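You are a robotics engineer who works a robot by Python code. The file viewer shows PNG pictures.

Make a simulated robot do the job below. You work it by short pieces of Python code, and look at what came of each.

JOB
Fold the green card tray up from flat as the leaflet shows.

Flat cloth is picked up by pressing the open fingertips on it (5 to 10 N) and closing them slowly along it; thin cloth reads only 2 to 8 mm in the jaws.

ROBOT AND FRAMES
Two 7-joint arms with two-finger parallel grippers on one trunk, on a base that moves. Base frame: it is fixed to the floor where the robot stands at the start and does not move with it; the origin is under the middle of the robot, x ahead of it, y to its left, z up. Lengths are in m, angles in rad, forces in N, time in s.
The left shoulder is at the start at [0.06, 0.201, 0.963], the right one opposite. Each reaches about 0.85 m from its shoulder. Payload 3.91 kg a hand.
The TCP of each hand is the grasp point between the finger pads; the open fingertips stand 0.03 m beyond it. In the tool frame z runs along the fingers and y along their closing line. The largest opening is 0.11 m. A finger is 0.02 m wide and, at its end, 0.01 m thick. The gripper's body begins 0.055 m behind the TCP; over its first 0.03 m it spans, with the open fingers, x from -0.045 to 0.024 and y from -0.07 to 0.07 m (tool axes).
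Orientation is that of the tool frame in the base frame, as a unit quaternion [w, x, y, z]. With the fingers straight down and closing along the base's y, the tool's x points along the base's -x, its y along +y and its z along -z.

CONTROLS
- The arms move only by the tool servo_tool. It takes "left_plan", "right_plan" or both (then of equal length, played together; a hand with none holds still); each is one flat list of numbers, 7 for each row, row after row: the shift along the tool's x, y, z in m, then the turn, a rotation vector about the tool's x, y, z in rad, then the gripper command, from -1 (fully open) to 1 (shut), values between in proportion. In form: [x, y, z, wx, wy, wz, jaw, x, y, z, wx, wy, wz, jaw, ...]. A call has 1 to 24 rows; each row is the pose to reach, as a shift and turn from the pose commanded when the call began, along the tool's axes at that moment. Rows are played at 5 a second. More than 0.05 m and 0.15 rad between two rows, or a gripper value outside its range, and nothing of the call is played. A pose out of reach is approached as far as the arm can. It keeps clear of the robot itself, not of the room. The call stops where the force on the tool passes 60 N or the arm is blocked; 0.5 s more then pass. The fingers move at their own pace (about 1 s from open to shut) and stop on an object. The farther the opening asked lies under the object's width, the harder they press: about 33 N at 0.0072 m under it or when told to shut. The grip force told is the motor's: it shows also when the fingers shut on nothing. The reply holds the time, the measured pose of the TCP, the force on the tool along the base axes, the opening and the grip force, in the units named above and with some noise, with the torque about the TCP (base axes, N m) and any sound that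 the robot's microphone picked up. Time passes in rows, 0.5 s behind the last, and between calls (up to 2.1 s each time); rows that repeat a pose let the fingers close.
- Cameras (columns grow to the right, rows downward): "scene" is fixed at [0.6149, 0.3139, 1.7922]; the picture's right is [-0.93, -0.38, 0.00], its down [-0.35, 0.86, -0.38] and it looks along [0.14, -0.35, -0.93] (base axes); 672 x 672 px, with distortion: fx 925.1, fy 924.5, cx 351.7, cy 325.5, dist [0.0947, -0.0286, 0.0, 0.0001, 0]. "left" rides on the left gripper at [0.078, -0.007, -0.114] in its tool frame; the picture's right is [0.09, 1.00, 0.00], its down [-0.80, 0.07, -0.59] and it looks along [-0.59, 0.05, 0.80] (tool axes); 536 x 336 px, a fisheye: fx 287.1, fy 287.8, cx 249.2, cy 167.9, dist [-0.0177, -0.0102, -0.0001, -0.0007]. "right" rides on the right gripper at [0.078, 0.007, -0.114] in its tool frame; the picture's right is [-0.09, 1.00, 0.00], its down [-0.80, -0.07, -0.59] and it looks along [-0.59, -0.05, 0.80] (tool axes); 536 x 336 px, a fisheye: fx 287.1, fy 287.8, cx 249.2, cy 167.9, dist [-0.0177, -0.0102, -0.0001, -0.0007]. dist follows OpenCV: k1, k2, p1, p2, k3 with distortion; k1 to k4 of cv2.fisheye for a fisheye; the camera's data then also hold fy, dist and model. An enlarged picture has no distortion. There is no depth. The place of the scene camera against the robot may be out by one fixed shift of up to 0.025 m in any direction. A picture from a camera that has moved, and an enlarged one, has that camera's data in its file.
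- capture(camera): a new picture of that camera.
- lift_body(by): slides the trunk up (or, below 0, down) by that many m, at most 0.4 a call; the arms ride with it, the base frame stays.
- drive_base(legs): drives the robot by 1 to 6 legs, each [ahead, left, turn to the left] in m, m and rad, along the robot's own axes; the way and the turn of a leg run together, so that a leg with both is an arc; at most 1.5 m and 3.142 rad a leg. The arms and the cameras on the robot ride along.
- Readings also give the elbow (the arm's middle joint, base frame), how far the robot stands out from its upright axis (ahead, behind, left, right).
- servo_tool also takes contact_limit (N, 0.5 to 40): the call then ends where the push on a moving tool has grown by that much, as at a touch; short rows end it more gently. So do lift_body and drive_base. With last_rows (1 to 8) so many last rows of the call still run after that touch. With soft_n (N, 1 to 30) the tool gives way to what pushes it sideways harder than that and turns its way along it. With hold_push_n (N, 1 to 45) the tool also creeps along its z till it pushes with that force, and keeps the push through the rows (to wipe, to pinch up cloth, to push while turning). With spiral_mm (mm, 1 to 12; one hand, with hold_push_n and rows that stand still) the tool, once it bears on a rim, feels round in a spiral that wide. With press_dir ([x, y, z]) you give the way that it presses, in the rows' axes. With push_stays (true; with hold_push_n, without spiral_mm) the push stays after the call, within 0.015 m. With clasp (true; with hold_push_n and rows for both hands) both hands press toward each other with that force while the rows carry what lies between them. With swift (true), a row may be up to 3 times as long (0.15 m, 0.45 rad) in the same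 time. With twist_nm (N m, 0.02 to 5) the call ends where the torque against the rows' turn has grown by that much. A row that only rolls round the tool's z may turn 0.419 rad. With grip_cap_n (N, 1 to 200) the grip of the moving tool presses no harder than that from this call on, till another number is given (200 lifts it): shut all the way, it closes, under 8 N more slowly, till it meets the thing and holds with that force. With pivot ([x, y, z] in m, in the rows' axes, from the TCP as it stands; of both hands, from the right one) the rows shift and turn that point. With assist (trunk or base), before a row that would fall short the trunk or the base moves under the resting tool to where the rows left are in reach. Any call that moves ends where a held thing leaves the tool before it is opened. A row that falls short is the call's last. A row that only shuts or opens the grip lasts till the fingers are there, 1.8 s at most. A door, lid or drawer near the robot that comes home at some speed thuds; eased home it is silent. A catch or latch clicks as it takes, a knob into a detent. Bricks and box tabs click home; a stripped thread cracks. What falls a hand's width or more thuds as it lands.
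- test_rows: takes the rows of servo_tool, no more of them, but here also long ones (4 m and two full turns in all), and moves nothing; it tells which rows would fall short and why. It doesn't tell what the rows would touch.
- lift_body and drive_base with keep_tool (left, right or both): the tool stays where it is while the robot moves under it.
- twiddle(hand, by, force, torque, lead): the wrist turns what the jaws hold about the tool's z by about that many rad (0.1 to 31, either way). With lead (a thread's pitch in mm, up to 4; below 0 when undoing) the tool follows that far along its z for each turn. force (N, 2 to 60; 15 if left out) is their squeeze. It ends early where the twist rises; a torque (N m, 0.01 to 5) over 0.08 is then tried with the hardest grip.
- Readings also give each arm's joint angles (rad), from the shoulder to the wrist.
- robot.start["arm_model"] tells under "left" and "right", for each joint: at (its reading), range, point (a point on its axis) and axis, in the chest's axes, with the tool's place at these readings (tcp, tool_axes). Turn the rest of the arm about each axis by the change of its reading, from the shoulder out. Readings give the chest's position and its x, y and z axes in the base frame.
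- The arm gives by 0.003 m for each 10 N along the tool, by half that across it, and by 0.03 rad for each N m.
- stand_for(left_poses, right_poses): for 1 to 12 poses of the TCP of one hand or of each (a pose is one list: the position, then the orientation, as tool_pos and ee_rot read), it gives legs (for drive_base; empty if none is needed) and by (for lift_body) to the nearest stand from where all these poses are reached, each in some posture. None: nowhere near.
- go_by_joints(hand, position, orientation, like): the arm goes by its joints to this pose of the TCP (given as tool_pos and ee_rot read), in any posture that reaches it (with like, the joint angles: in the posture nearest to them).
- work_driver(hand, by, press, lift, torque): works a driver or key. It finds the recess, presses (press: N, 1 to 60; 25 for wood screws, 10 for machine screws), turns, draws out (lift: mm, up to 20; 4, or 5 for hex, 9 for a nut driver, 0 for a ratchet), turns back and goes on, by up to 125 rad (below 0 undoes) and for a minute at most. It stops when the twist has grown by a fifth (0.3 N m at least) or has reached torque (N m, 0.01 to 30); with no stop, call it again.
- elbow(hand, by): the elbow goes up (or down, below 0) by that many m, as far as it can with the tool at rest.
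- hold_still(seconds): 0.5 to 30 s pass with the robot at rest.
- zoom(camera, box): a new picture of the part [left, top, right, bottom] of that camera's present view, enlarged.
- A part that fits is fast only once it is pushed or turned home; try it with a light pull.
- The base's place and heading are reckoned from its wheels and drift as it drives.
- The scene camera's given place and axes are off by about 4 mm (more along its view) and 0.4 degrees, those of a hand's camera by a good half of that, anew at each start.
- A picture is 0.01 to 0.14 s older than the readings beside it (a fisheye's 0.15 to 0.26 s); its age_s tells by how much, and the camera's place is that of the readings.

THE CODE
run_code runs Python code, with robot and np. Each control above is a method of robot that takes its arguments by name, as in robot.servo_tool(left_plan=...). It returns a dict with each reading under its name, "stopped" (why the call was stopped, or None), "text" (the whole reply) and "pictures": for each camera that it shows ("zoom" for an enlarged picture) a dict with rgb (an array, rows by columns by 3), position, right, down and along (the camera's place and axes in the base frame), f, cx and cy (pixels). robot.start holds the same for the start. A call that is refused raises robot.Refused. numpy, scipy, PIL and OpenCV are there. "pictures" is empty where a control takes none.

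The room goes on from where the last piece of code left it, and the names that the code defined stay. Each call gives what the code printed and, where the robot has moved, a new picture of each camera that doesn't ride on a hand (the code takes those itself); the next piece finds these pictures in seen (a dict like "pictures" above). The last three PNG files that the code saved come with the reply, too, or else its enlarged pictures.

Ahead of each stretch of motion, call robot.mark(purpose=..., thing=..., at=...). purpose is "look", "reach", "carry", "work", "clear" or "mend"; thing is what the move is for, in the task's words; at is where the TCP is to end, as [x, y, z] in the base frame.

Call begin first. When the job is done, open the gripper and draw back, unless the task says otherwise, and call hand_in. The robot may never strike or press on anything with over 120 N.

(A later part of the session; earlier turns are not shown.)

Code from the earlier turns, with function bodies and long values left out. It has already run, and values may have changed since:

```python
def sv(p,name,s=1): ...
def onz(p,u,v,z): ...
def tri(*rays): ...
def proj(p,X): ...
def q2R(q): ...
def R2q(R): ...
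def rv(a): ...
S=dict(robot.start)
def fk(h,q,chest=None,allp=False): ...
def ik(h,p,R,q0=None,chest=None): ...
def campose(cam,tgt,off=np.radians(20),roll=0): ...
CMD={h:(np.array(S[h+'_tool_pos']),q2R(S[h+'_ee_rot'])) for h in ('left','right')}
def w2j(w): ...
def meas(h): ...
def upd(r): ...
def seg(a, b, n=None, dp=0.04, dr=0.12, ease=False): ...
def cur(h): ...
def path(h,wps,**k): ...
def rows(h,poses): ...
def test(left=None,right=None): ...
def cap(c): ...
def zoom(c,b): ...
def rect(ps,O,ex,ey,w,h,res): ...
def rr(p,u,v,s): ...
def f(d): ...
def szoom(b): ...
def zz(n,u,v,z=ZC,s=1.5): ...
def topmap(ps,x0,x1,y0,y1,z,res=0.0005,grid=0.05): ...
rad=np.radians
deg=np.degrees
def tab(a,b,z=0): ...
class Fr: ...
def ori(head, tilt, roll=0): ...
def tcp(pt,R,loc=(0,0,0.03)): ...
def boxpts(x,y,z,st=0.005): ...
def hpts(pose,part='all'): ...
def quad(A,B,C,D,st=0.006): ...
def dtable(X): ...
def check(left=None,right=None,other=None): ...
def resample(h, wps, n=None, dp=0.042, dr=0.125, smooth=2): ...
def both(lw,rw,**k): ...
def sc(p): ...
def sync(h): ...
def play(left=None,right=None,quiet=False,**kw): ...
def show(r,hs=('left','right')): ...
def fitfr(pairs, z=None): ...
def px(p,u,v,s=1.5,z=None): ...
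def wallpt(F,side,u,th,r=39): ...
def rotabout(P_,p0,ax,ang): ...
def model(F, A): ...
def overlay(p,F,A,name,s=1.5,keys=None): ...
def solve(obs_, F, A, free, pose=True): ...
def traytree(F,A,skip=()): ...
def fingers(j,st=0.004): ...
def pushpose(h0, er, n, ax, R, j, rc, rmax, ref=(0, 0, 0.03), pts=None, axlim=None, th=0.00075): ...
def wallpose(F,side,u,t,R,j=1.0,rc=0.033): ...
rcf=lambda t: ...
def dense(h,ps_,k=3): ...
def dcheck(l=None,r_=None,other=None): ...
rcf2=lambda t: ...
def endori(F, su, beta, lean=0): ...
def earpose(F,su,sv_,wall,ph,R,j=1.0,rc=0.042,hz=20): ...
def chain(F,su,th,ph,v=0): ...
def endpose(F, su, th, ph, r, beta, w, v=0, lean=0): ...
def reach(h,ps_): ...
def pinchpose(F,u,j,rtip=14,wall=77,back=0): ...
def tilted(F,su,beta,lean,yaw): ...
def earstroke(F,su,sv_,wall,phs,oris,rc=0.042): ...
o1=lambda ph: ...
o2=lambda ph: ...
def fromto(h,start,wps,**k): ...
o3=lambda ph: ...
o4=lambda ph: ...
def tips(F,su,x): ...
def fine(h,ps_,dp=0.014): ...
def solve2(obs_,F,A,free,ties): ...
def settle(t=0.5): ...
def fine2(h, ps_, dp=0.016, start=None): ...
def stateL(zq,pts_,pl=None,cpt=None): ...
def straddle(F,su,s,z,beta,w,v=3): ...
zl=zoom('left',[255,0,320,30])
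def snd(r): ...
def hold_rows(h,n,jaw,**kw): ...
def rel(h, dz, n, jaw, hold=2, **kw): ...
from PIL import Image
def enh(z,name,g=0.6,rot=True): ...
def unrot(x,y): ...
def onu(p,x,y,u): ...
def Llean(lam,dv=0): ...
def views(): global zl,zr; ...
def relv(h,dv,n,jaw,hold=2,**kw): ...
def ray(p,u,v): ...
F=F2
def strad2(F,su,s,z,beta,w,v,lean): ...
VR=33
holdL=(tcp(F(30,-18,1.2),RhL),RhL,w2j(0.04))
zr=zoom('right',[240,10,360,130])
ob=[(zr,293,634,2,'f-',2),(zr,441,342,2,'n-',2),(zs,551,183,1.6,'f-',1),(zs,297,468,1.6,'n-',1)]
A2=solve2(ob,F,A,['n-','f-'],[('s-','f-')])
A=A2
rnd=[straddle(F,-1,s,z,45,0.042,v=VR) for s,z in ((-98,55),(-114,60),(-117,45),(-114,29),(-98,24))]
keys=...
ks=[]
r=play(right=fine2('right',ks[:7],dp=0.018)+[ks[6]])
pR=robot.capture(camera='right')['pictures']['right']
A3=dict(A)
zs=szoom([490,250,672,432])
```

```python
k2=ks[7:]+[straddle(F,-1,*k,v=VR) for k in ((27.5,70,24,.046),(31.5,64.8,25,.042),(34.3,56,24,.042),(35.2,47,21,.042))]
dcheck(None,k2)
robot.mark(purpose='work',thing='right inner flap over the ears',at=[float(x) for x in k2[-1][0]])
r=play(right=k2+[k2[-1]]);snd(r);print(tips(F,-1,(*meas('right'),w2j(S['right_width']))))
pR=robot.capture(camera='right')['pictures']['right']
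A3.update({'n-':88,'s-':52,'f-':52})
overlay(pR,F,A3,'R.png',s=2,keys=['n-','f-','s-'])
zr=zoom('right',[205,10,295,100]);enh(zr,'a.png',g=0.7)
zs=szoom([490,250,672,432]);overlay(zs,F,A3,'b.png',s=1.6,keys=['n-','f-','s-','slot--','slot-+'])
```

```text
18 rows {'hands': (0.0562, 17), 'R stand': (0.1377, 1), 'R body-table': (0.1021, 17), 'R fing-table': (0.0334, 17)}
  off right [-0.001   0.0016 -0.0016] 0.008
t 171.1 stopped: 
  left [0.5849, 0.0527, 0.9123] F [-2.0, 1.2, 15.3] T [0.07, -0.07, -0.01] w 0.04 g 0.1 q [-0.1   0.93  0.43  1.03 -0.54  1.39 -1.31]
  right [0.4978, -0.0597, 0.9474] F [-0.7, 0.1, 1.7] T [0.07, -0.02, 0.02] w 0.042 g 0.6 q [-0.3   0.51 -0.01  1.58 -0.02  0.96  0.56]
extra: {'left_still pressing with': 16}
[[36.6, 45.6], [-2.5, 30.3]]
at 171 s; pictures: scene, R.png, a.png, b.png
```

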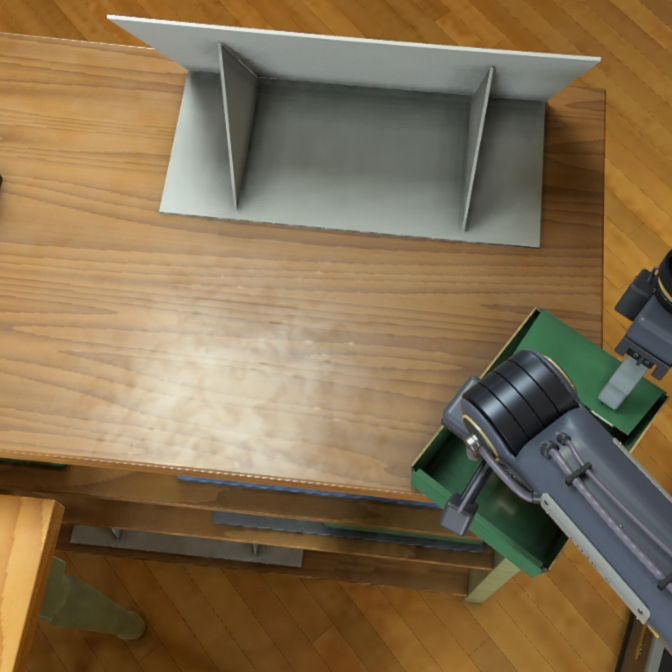

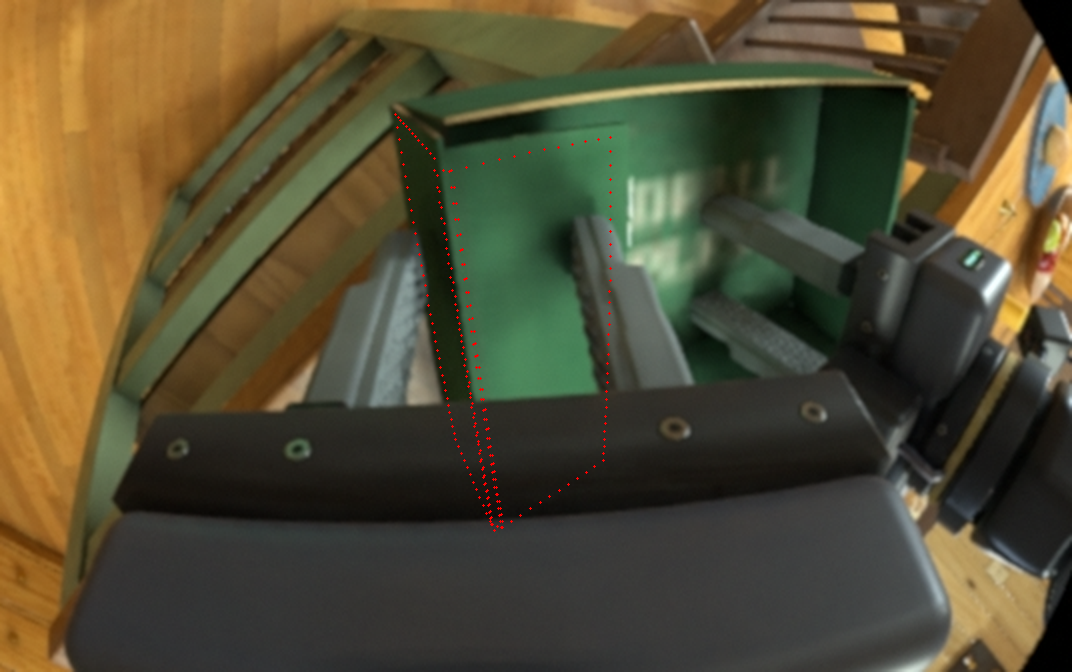

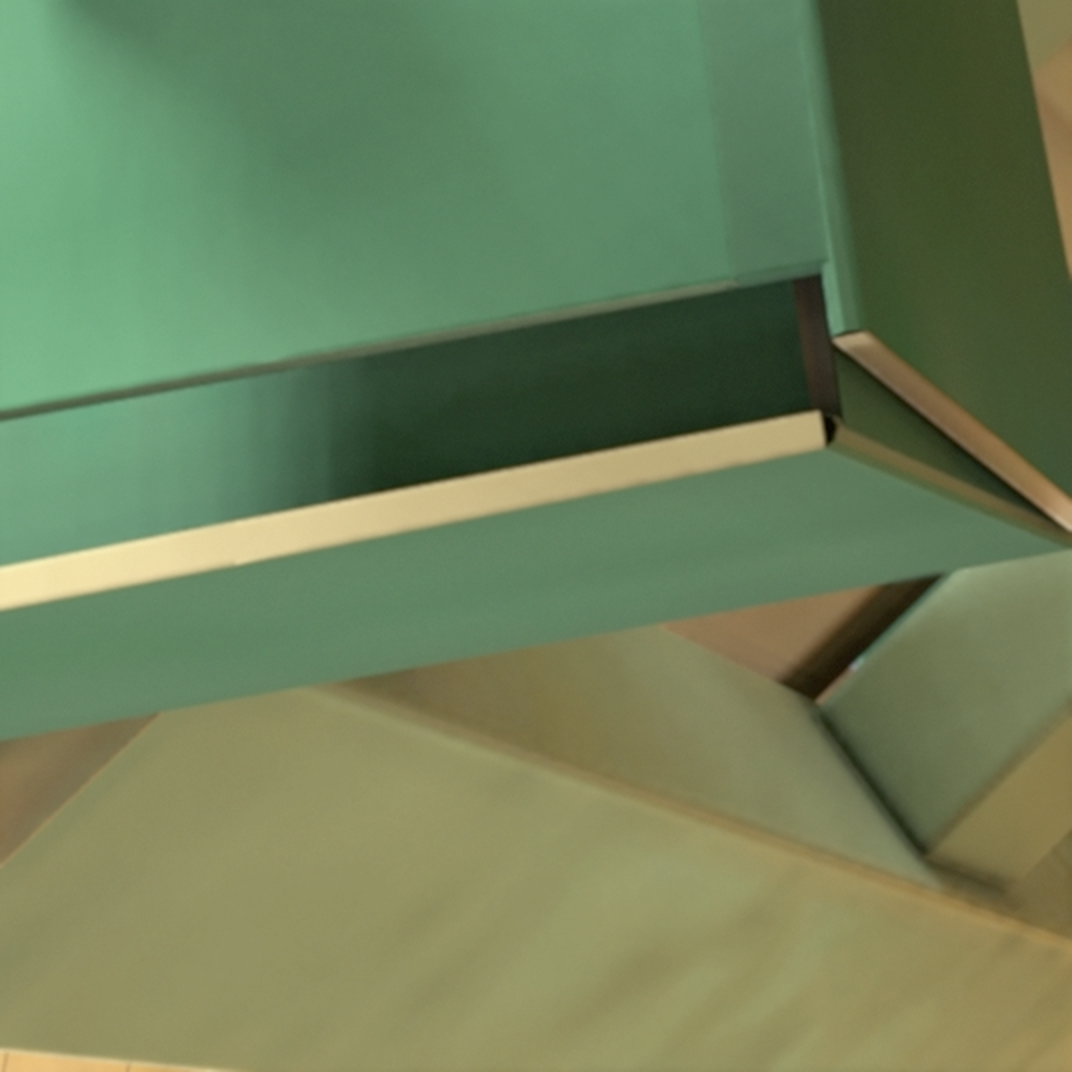

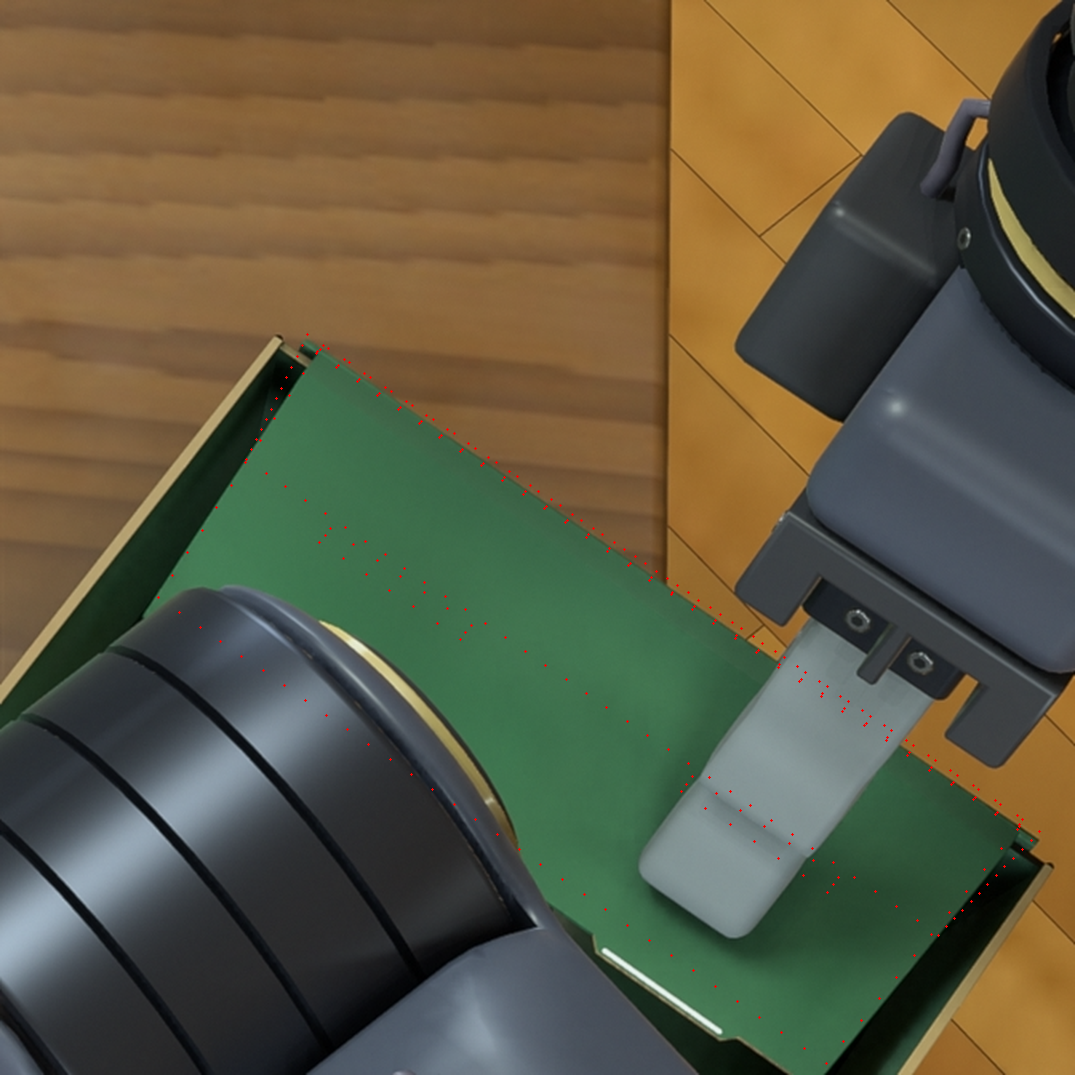

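```python
k3=[straddle(F,-1,*k,v=VR) for k in ((36,37,18,.042),(28.5,29,13,.032),(19.5,21,7,.022),(11,15,2,.013))]
rp=fine2('right',k3,dp=0.008)+[k3[-1]]*2
dcheck(None,rp)
robot.mark(purpose='work',thing='right inner flap down',at=[float(x) for x in k3[-1][0]])
r=play(right=rp);snd(r);print(tips(F,-1,(*meas('right'),w2j(S['right_width']))))
pR=robot.capture(camera='right')['pictures']['right'];print(proj(pR,np.array([F(-102,68,52),F(-100,38,0)])))
Image.fromarray(pR['rgb']).resize((1072,672),Image.LANCZOS).save('R.png')
zr=zoom('right',[205,10,295,100]);enh(zr,'a.png',g=0.7)
zs=szoom([510,280,672,442]);Image.fromarray(zs['rgb']).resize((1072,1072),Image.LANCZOS).save('b.png')
```

```text
21 rows {'hands': (0.0292, 20), 'R stand': (0.1384, 0), 'R body-table': (0.0978, 2), 'R fing-table': (0.0166, 20)}
  off right [0.0007 0.0016 0.0056] 0.008
t 172.6 stopped: 
  left [0.5849, 0.0527, 0.9123] F [-1.7, 0.1, 15.5] T [0.1, -0.07, 0.02] w 0.04 g 0.1 q [-0.1   0.93  0.43  1.03 -0.54  1.39 -1.31]
  right [0.4991, -0.061, 0.9319] F [0.3, 1.5, 10.5] T [0.09, -0.04, 0.0] w 0.0142 g 6.5 q [-0.48  0.64 -0.13  1.45 -0.24  1.17  0.76]
extra: {'left_mean force': [-1.31, 0.92, 15.84], 'left_still pressing with': 16, 'right_mean force': [0.82, 1.49, 11.24]}
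[[13.5, 20.7], [-0.7, 20.1]]
[[236.0441  90.5364]
 [244.4701 104.4554]]
at 173 s; pictures: scene, R.png, a.png, b.png
```

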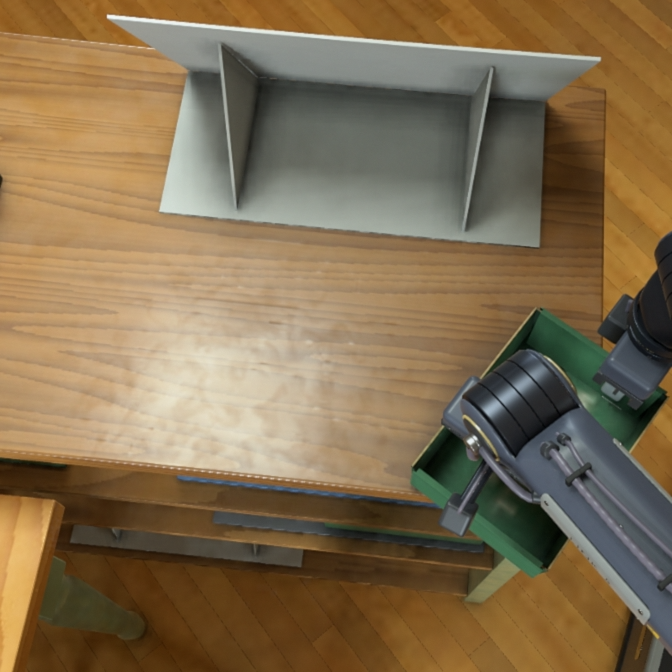

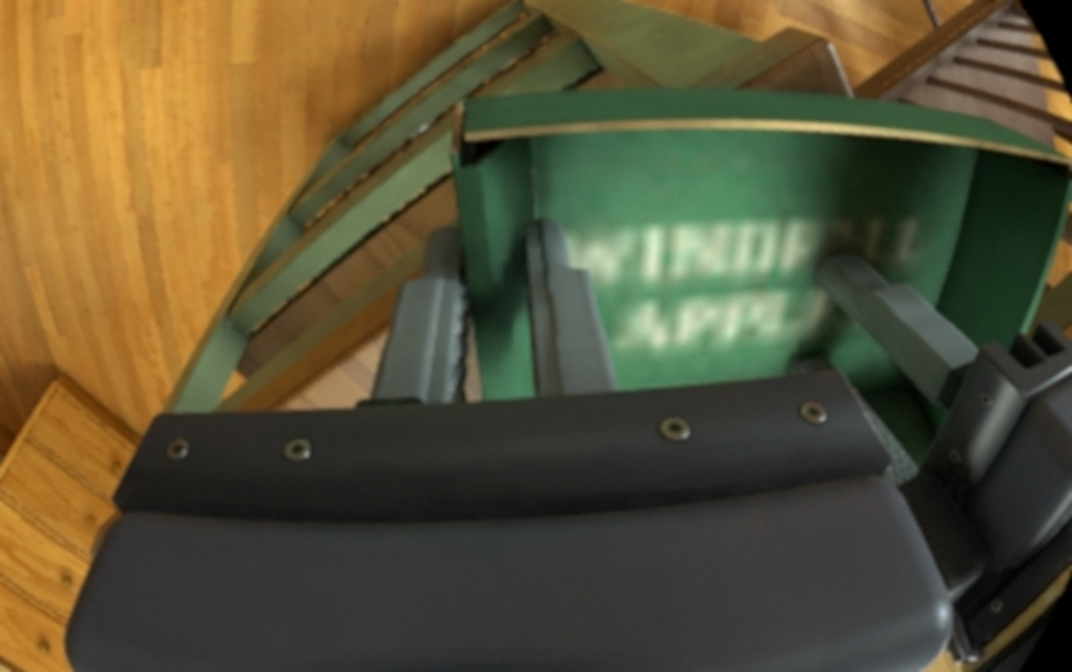

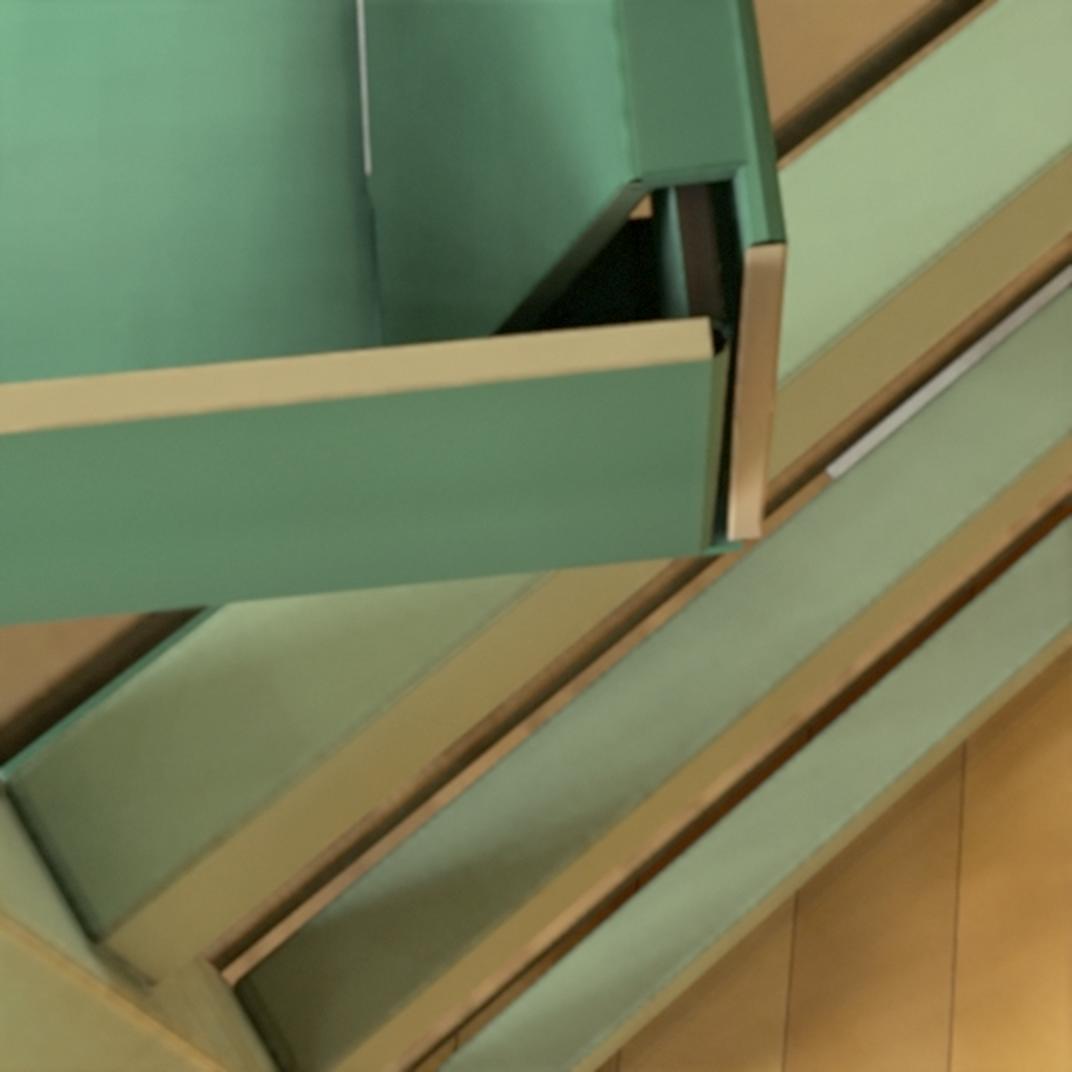

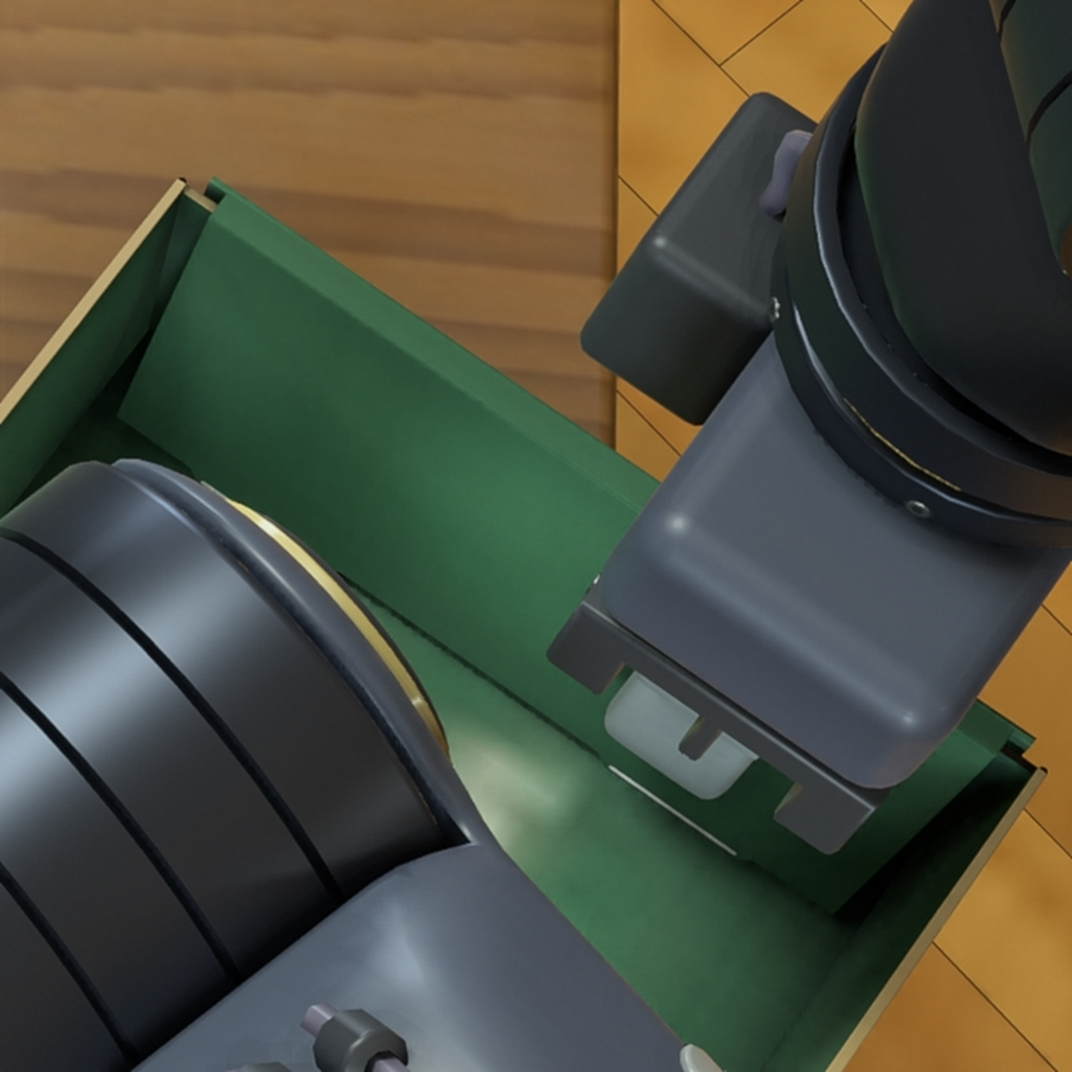

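```python
CMD['right']=(k3[-1][0],k3[-1][1])
e1=straddle(F,-1,3.0+.0045*1000,19,1,0.009,v=VR);e2=straddle(F,-1,0.8+2.25,20,0,0.0045,v=VR)
e0=straddle(F,-1,11,18.5,2,0.013,v=VR)
robot.mark(purpose='work',thing='right inner flap, tabs into the slots',at=[float(x) for x in e2[0]])
r=play(right=[e0,e1,e1,e2,e2,e2,e2]);snd(r);print(tips(F,-1,(*meas('right'),w2j(S['right_width']))))
zr=zoom('right',[205,35,295,125]);enh(zr,'a.png',g=0.7)
zs=szoom([510,280,672,442]);Image.fromarray(zs['rgb']).resize((1072,1072),Image.LANCZOS).save('b.png')
```

```text
off right [-0.0001  0.0015  0.0019] 0.005
t 174.1 stopped: 
  left [0.5848, 0.0524, 0.9123] F [-3.1, 1.9, 16.0] T [0.08, 0.03, 0.05] w 0.04 g 0.2 q [-0.1   0.93  0.43  1.03 -0.54  1.39 -1.31]
  right [0.4976, -0.0637, 0.9334] F [2.6, 3.5, 1.5] T [0.04, -0.02, -0.03] w 0.0058 g 14.5 q [-0.5   0.65 -0.14  1.44 -0.26  1.2   0.77]
extra: {'left_mean force': [-2.4, 0.69, 15.24], 'left_still pressing with': 16, 'right_mean force': [2.47, 2.79, 1.72]}
[[5.2, 21.9], [-0.6, 21.9]]
at 174 s; pictures: scene, a.png, b.png
```

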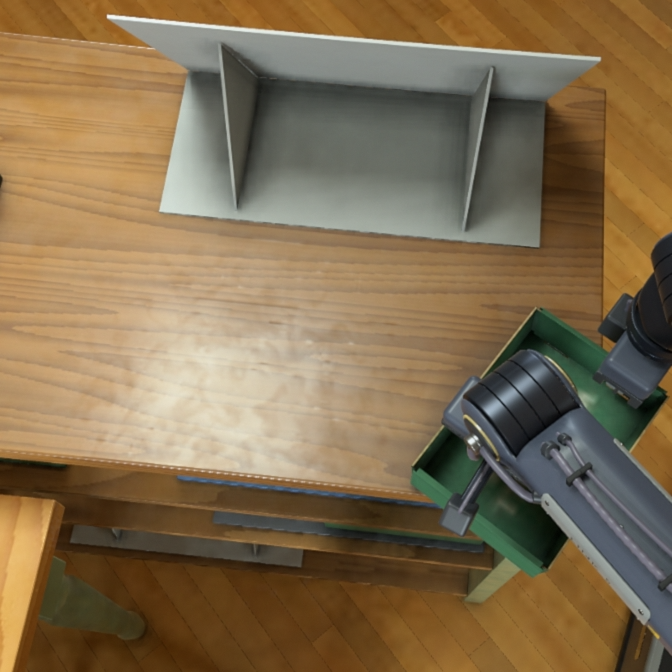

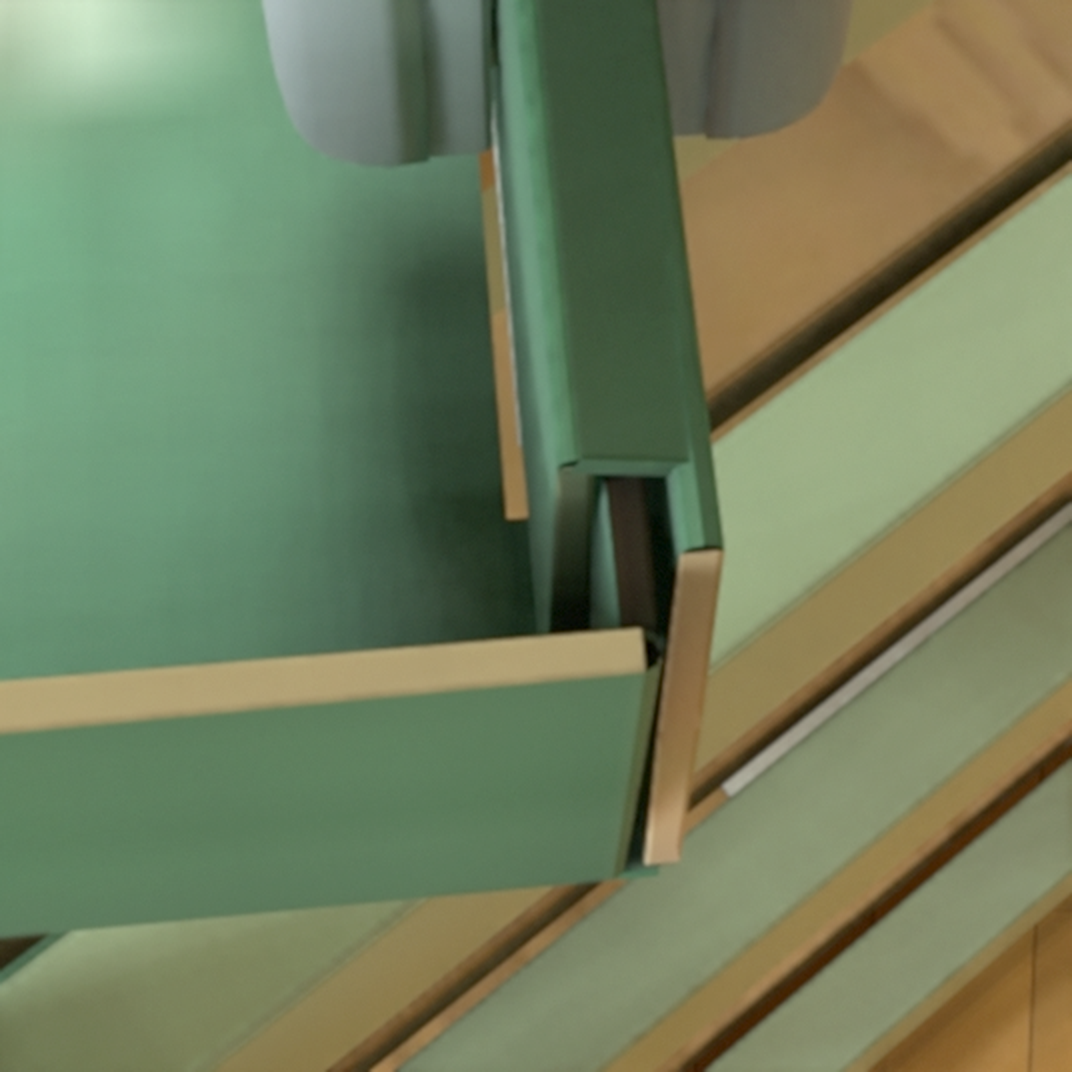

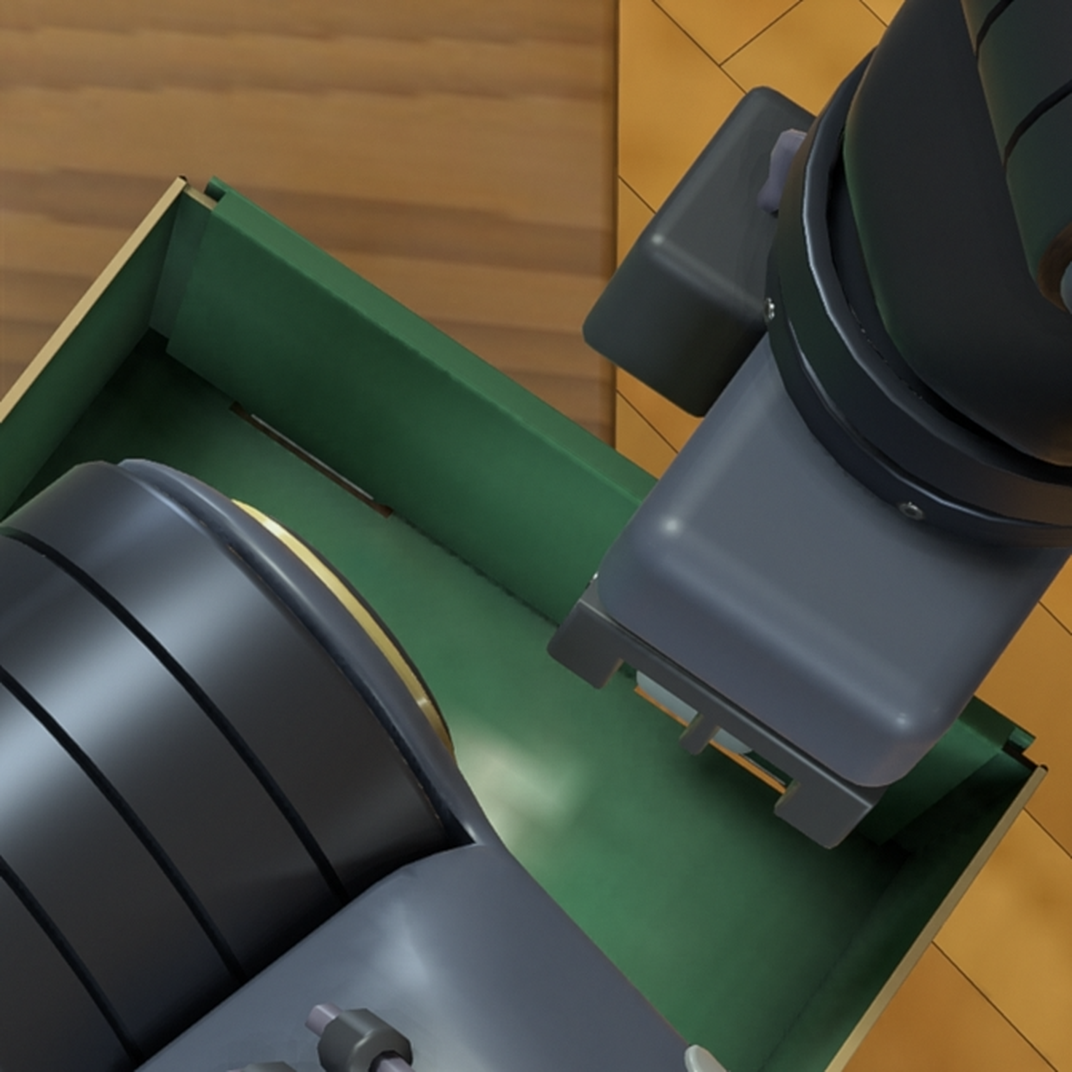

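```python
pRm,RRm=meas('right');pRc,RRc,jr=cur('right')
def Rlean(lam):
    Q=rv(F.u*rad(-lam));c=pRm+RRm@np.array([0,0,0.017])
    return (c+Q@(pRm-c)+F.u*0.0004,Q@RRm,jr)
rp=[Rlean(l) for l in (0,0,0,3,9,15,20,22,22)]
print(F.inv(rp[-1][0]));dcheck(None,rp,traytree(F,A,skip=('base','n-','s-','f-','e--','e-+')))
robot.mark(purpose='work',thing='right inner flap, held over the slots',at=[float(x) for x in rp[-1][0]])
r=play(right=rp,grip_cap_n=2);snd(r);print(tips(F,-1,(*meas('right'),w2j(S['right_width']))))
pR=robot.capture(camera='right')['pictures']['right'];c_=proj(pR,np.array([F(-102,68,52)]))[0];print(c_)
BR=[c_[0]-40,c_[1]-45,c_[0]+40,c_[1]+35]
zr=zoom('right',BR);enh(zr,'a.png',g=0.7)
zs=szoom([510,280,672,442]);Image.fromarray(zs['rgb']).resize((1072,1072),Image.LANCZOS).save('b.png')
```

```text
[-102.6092   39.8682   50.6386]
27 rows {'hands': (0.0285, 8), 'R stand': (0.1563, 26), 'R body-table': (0.0961, 23), 'R fing-table': (0.0232, 0), 'R body-tray': (0.0442, 26), 'R fing-tray': (0.0212, 26)}
  off right [ 0.002  -0.0013  0.0003] 0.011
t 176.2 stopped: 
  left [0.5841, 0.0522, 0.9119] F [-3.2, 0.6, 15.8] T [0.07, 0.03, -0.24] w 0.04 g 0.1 q [-0.1   0.93  0.43  1.03 -0.54  1.39 -1.31]
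  right [0.4936, -0.0629, 0.9324] F [5.9, -0.1, 0.1] T [0.05, 0.15, -0.04] w 0.0059 g 14.8 q [-0.72  0.54 -0.28  1.72 -0.58  0.84  1.09]
extra: {'left_still pressing with': 16}
[[4.8, 23.0], [-1.1, 23.0]]
[251.3176 117.4279]
at 176 s; pictures: scene, a.png, b.png
```

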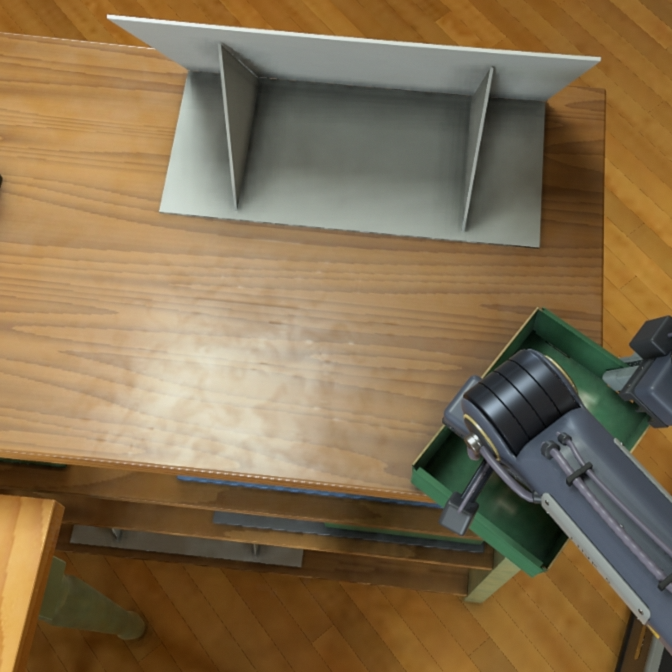

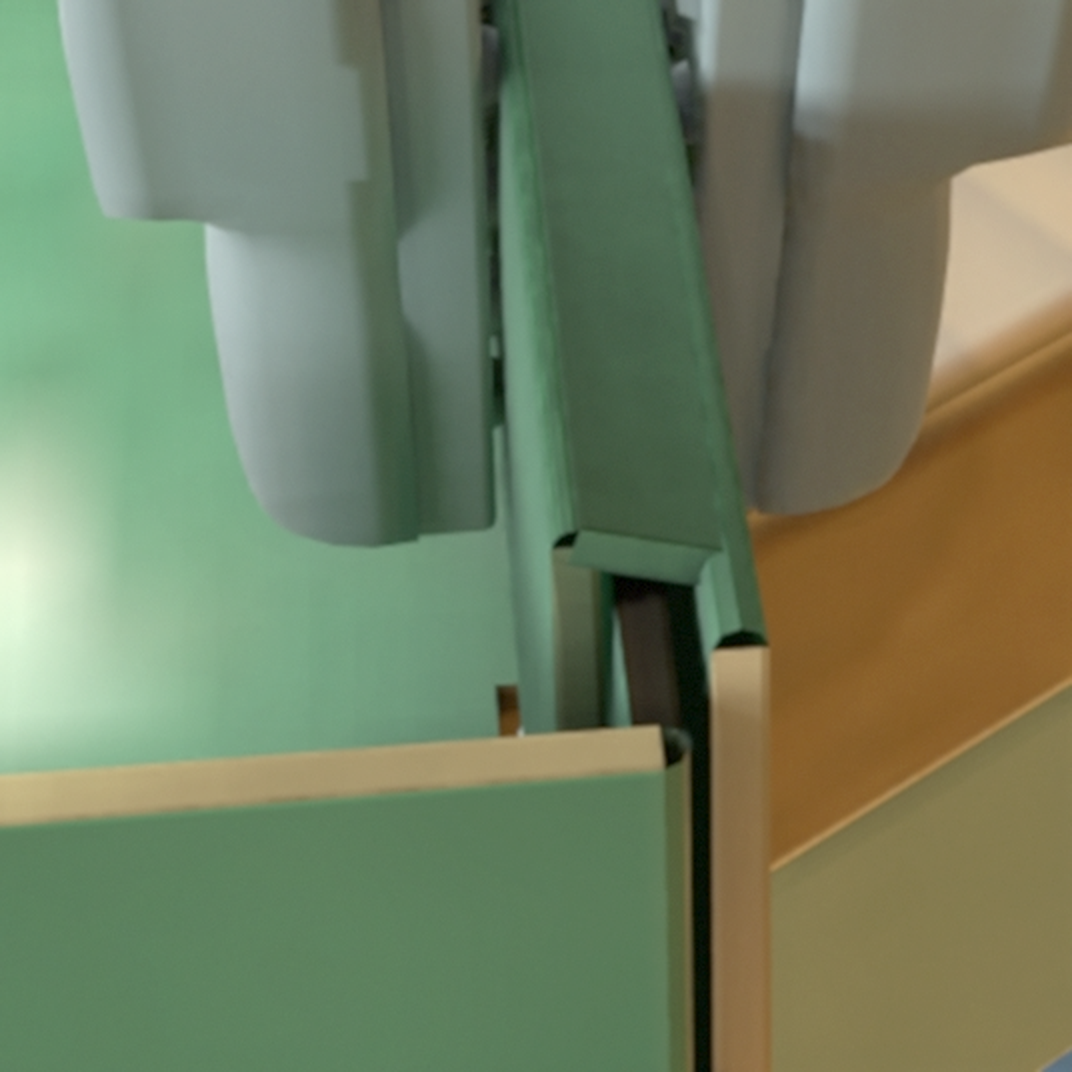

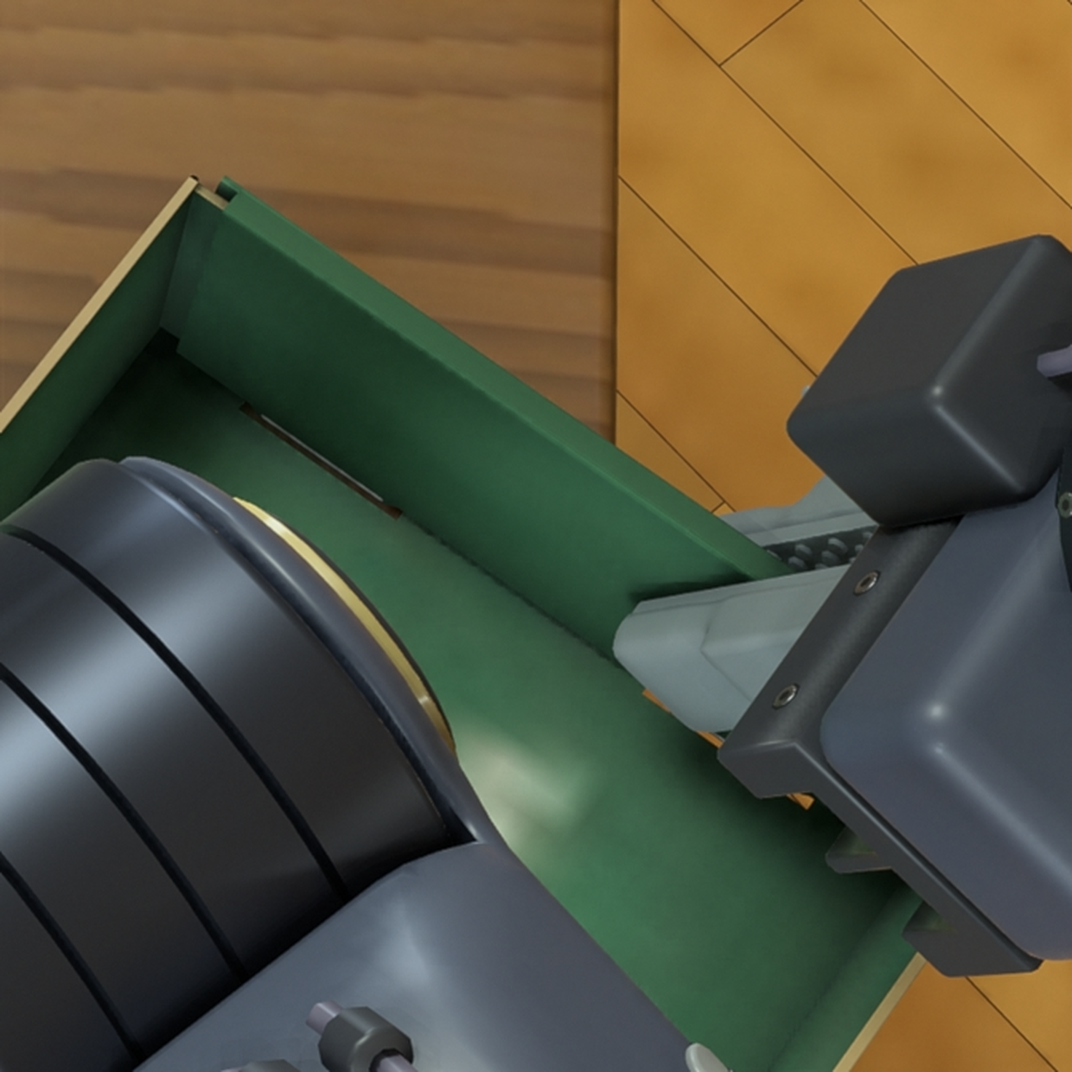

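```python
uR=F.inv(meas('right')[0])[0];print(uR)
wq=0.08;jq=w2j(wq)
Rq=ori(deg(F.h)-180+6,25);sq=1 if Rq[:,1]@F.v>0 else -1
Cq=F(uR+1.6,-42,52.4);pq=tcp(Cq,Rq,(0,sq*(wq/2+0.004),0.03));print(F.inv(pq))
pLm,RLm=meas('left')
CMD['left']=(pLm-[0,0,0.007],RLm)   # 16 N of push lie in the aim
lw=[(pLm+[0,0,0.062]+F.u*-0.01,None,None),(pq+[0,0,0.022]+F.u*0.045,Rq,jq),(pq+[0,0,0.007],Rq,jq)]
lp=resample('left',lw,dp=0.028);lp+=[lp[-1]]
A.update({'n-':89,'s-':76,'f-':104,'e--':90,'e-+':90})
jg=w2j(0.0076)
dcheck(lp,None,traytree(F,A,skip=('base',)));reach('left',lp);t_=test(left=lp+[(pq-[0,0,0.012],Rq,jq)]);print(len(lp),[ (np.round(F.inv(x[0])).tolist(),round(x[2],2)) for x in lp])
```

```text
-103.33112521743561
[-84.5228 -84.4337  79.5892]
27 rows {'hands': (0.0291, 10), 'L stand': (0.0877, 23), 'L body-table': (0.0842, 0), 'L fing-table': (0.002, 0), 'L body-tray': (0.0336, 0), 'L fing-tray': (0.006, 26)}
  ik left max err 0.0 elbow min 0.44 j6 1.43 1.62 chair 0.249
every row is in reach
9 [([28.0, -18.0, 48.0], 0.27), ([25.0, -18.0, 73.0], 0.27), ([15.0, -26.0, 93.0], 0.19), ([-2.0, -44.0, 96.0], -0.01), ([-19.0, -62.0, 99.0], -0.21), ([-37.0, -80.0, 100.0], -0.42), ([-61.0, -84.0, 95.0], -0.45), ([-85.0, -84.0, 87.0], -0.45), ([-85.0, -84.0, 87.0], -0.45)]
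at 176 s; pictures: scene
```

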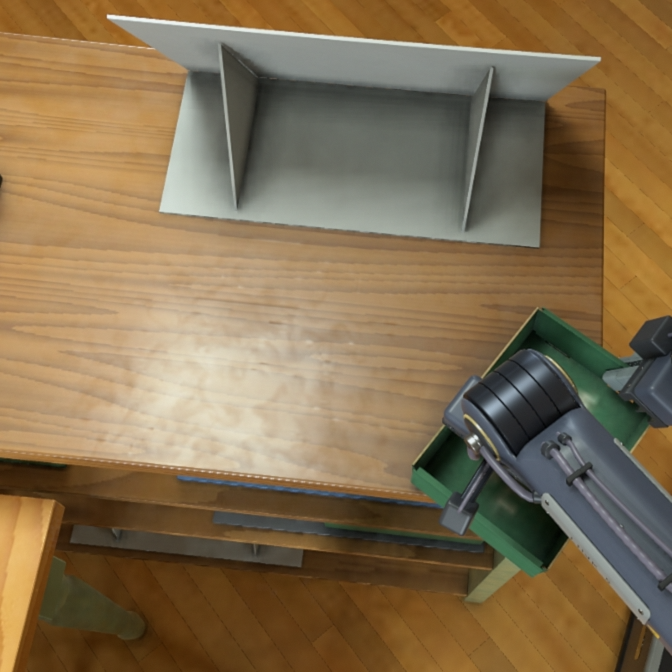

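```python
CMD['left']=(pLm-[0,0,0.010]+np.array([0.001,0,0]),RLm)
lw=[(pLm+[0,0,0.066]+F.u*-0.01,None,None),(pq+[0,0,0.025]+F.u*0.045,Rq,jq),(pq+[0,0,0.008],Rq,jq)]
lp=resample('left',lw,dp=0.028);lp+=[lp[-1]]
pRm,RRm=meas('right')
rp=[(pRm-F.u*0.0005,RRm,jg)]
robot.mark(purpose='reach',thing='top fold of the right end wall',at=[float(x) for x in lp[-1][0]])
r=play(left=lp,right=rp,grip_cap_n=200);snd(r);print(tips(F,-1,(*meas('right'),w2j(S['right_width']))))
print(F.inv(meas('left')[0]+meas('left')[1]@np.array([0,sq*(wq/2+0.004),0.03])))
pL=robot.capture(camera='left')['pictures']['left'];c_=proj(pL,np.array([F(-102,-42,52),F(-100,-38,0)]));print(c_)
BL=[c_[0][0]-50,c_[1][1]-15,c_[0][0]+50,c_[1][1]+85]
def views():
    global zl,zr
    zr=zoom('right',BR);enh(zr,'a.png',g=0.7);zl=zoom('left',BL);enh(zl,'b.png',g=0.6)
views()
```

```text
off left [0.0006 0.0011 0.0038] 0.005
t 178.7 stopped: 
  left [0.6167, -0.077, 0.9729] F [-0.5, 0.0, -0.4] T [-0.02, 0.0, 0.01] w 0.0797 g 0.0 q [-0.3   1.18  0.51  0.47 -0.36  1.57 -1.21]
  right [0.4935, -0.0644, 0.9307] F [0.3, 0.0, 0.3] T [0.04, -0.04, 0.02] w 0.0078 g 0.6 q [-0.72  0.54 -0.28  1.73 -0.58  0.84  1.09]
extra: {}
[[4.3, 21.3], [-3.5, 21.3]]
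[-100.409   -42.1804   64.2879]
[[176.6403 109.3782]
 [185.7895  52.4139]]
at 179 s; pictures: scene, a.png, b.png
```

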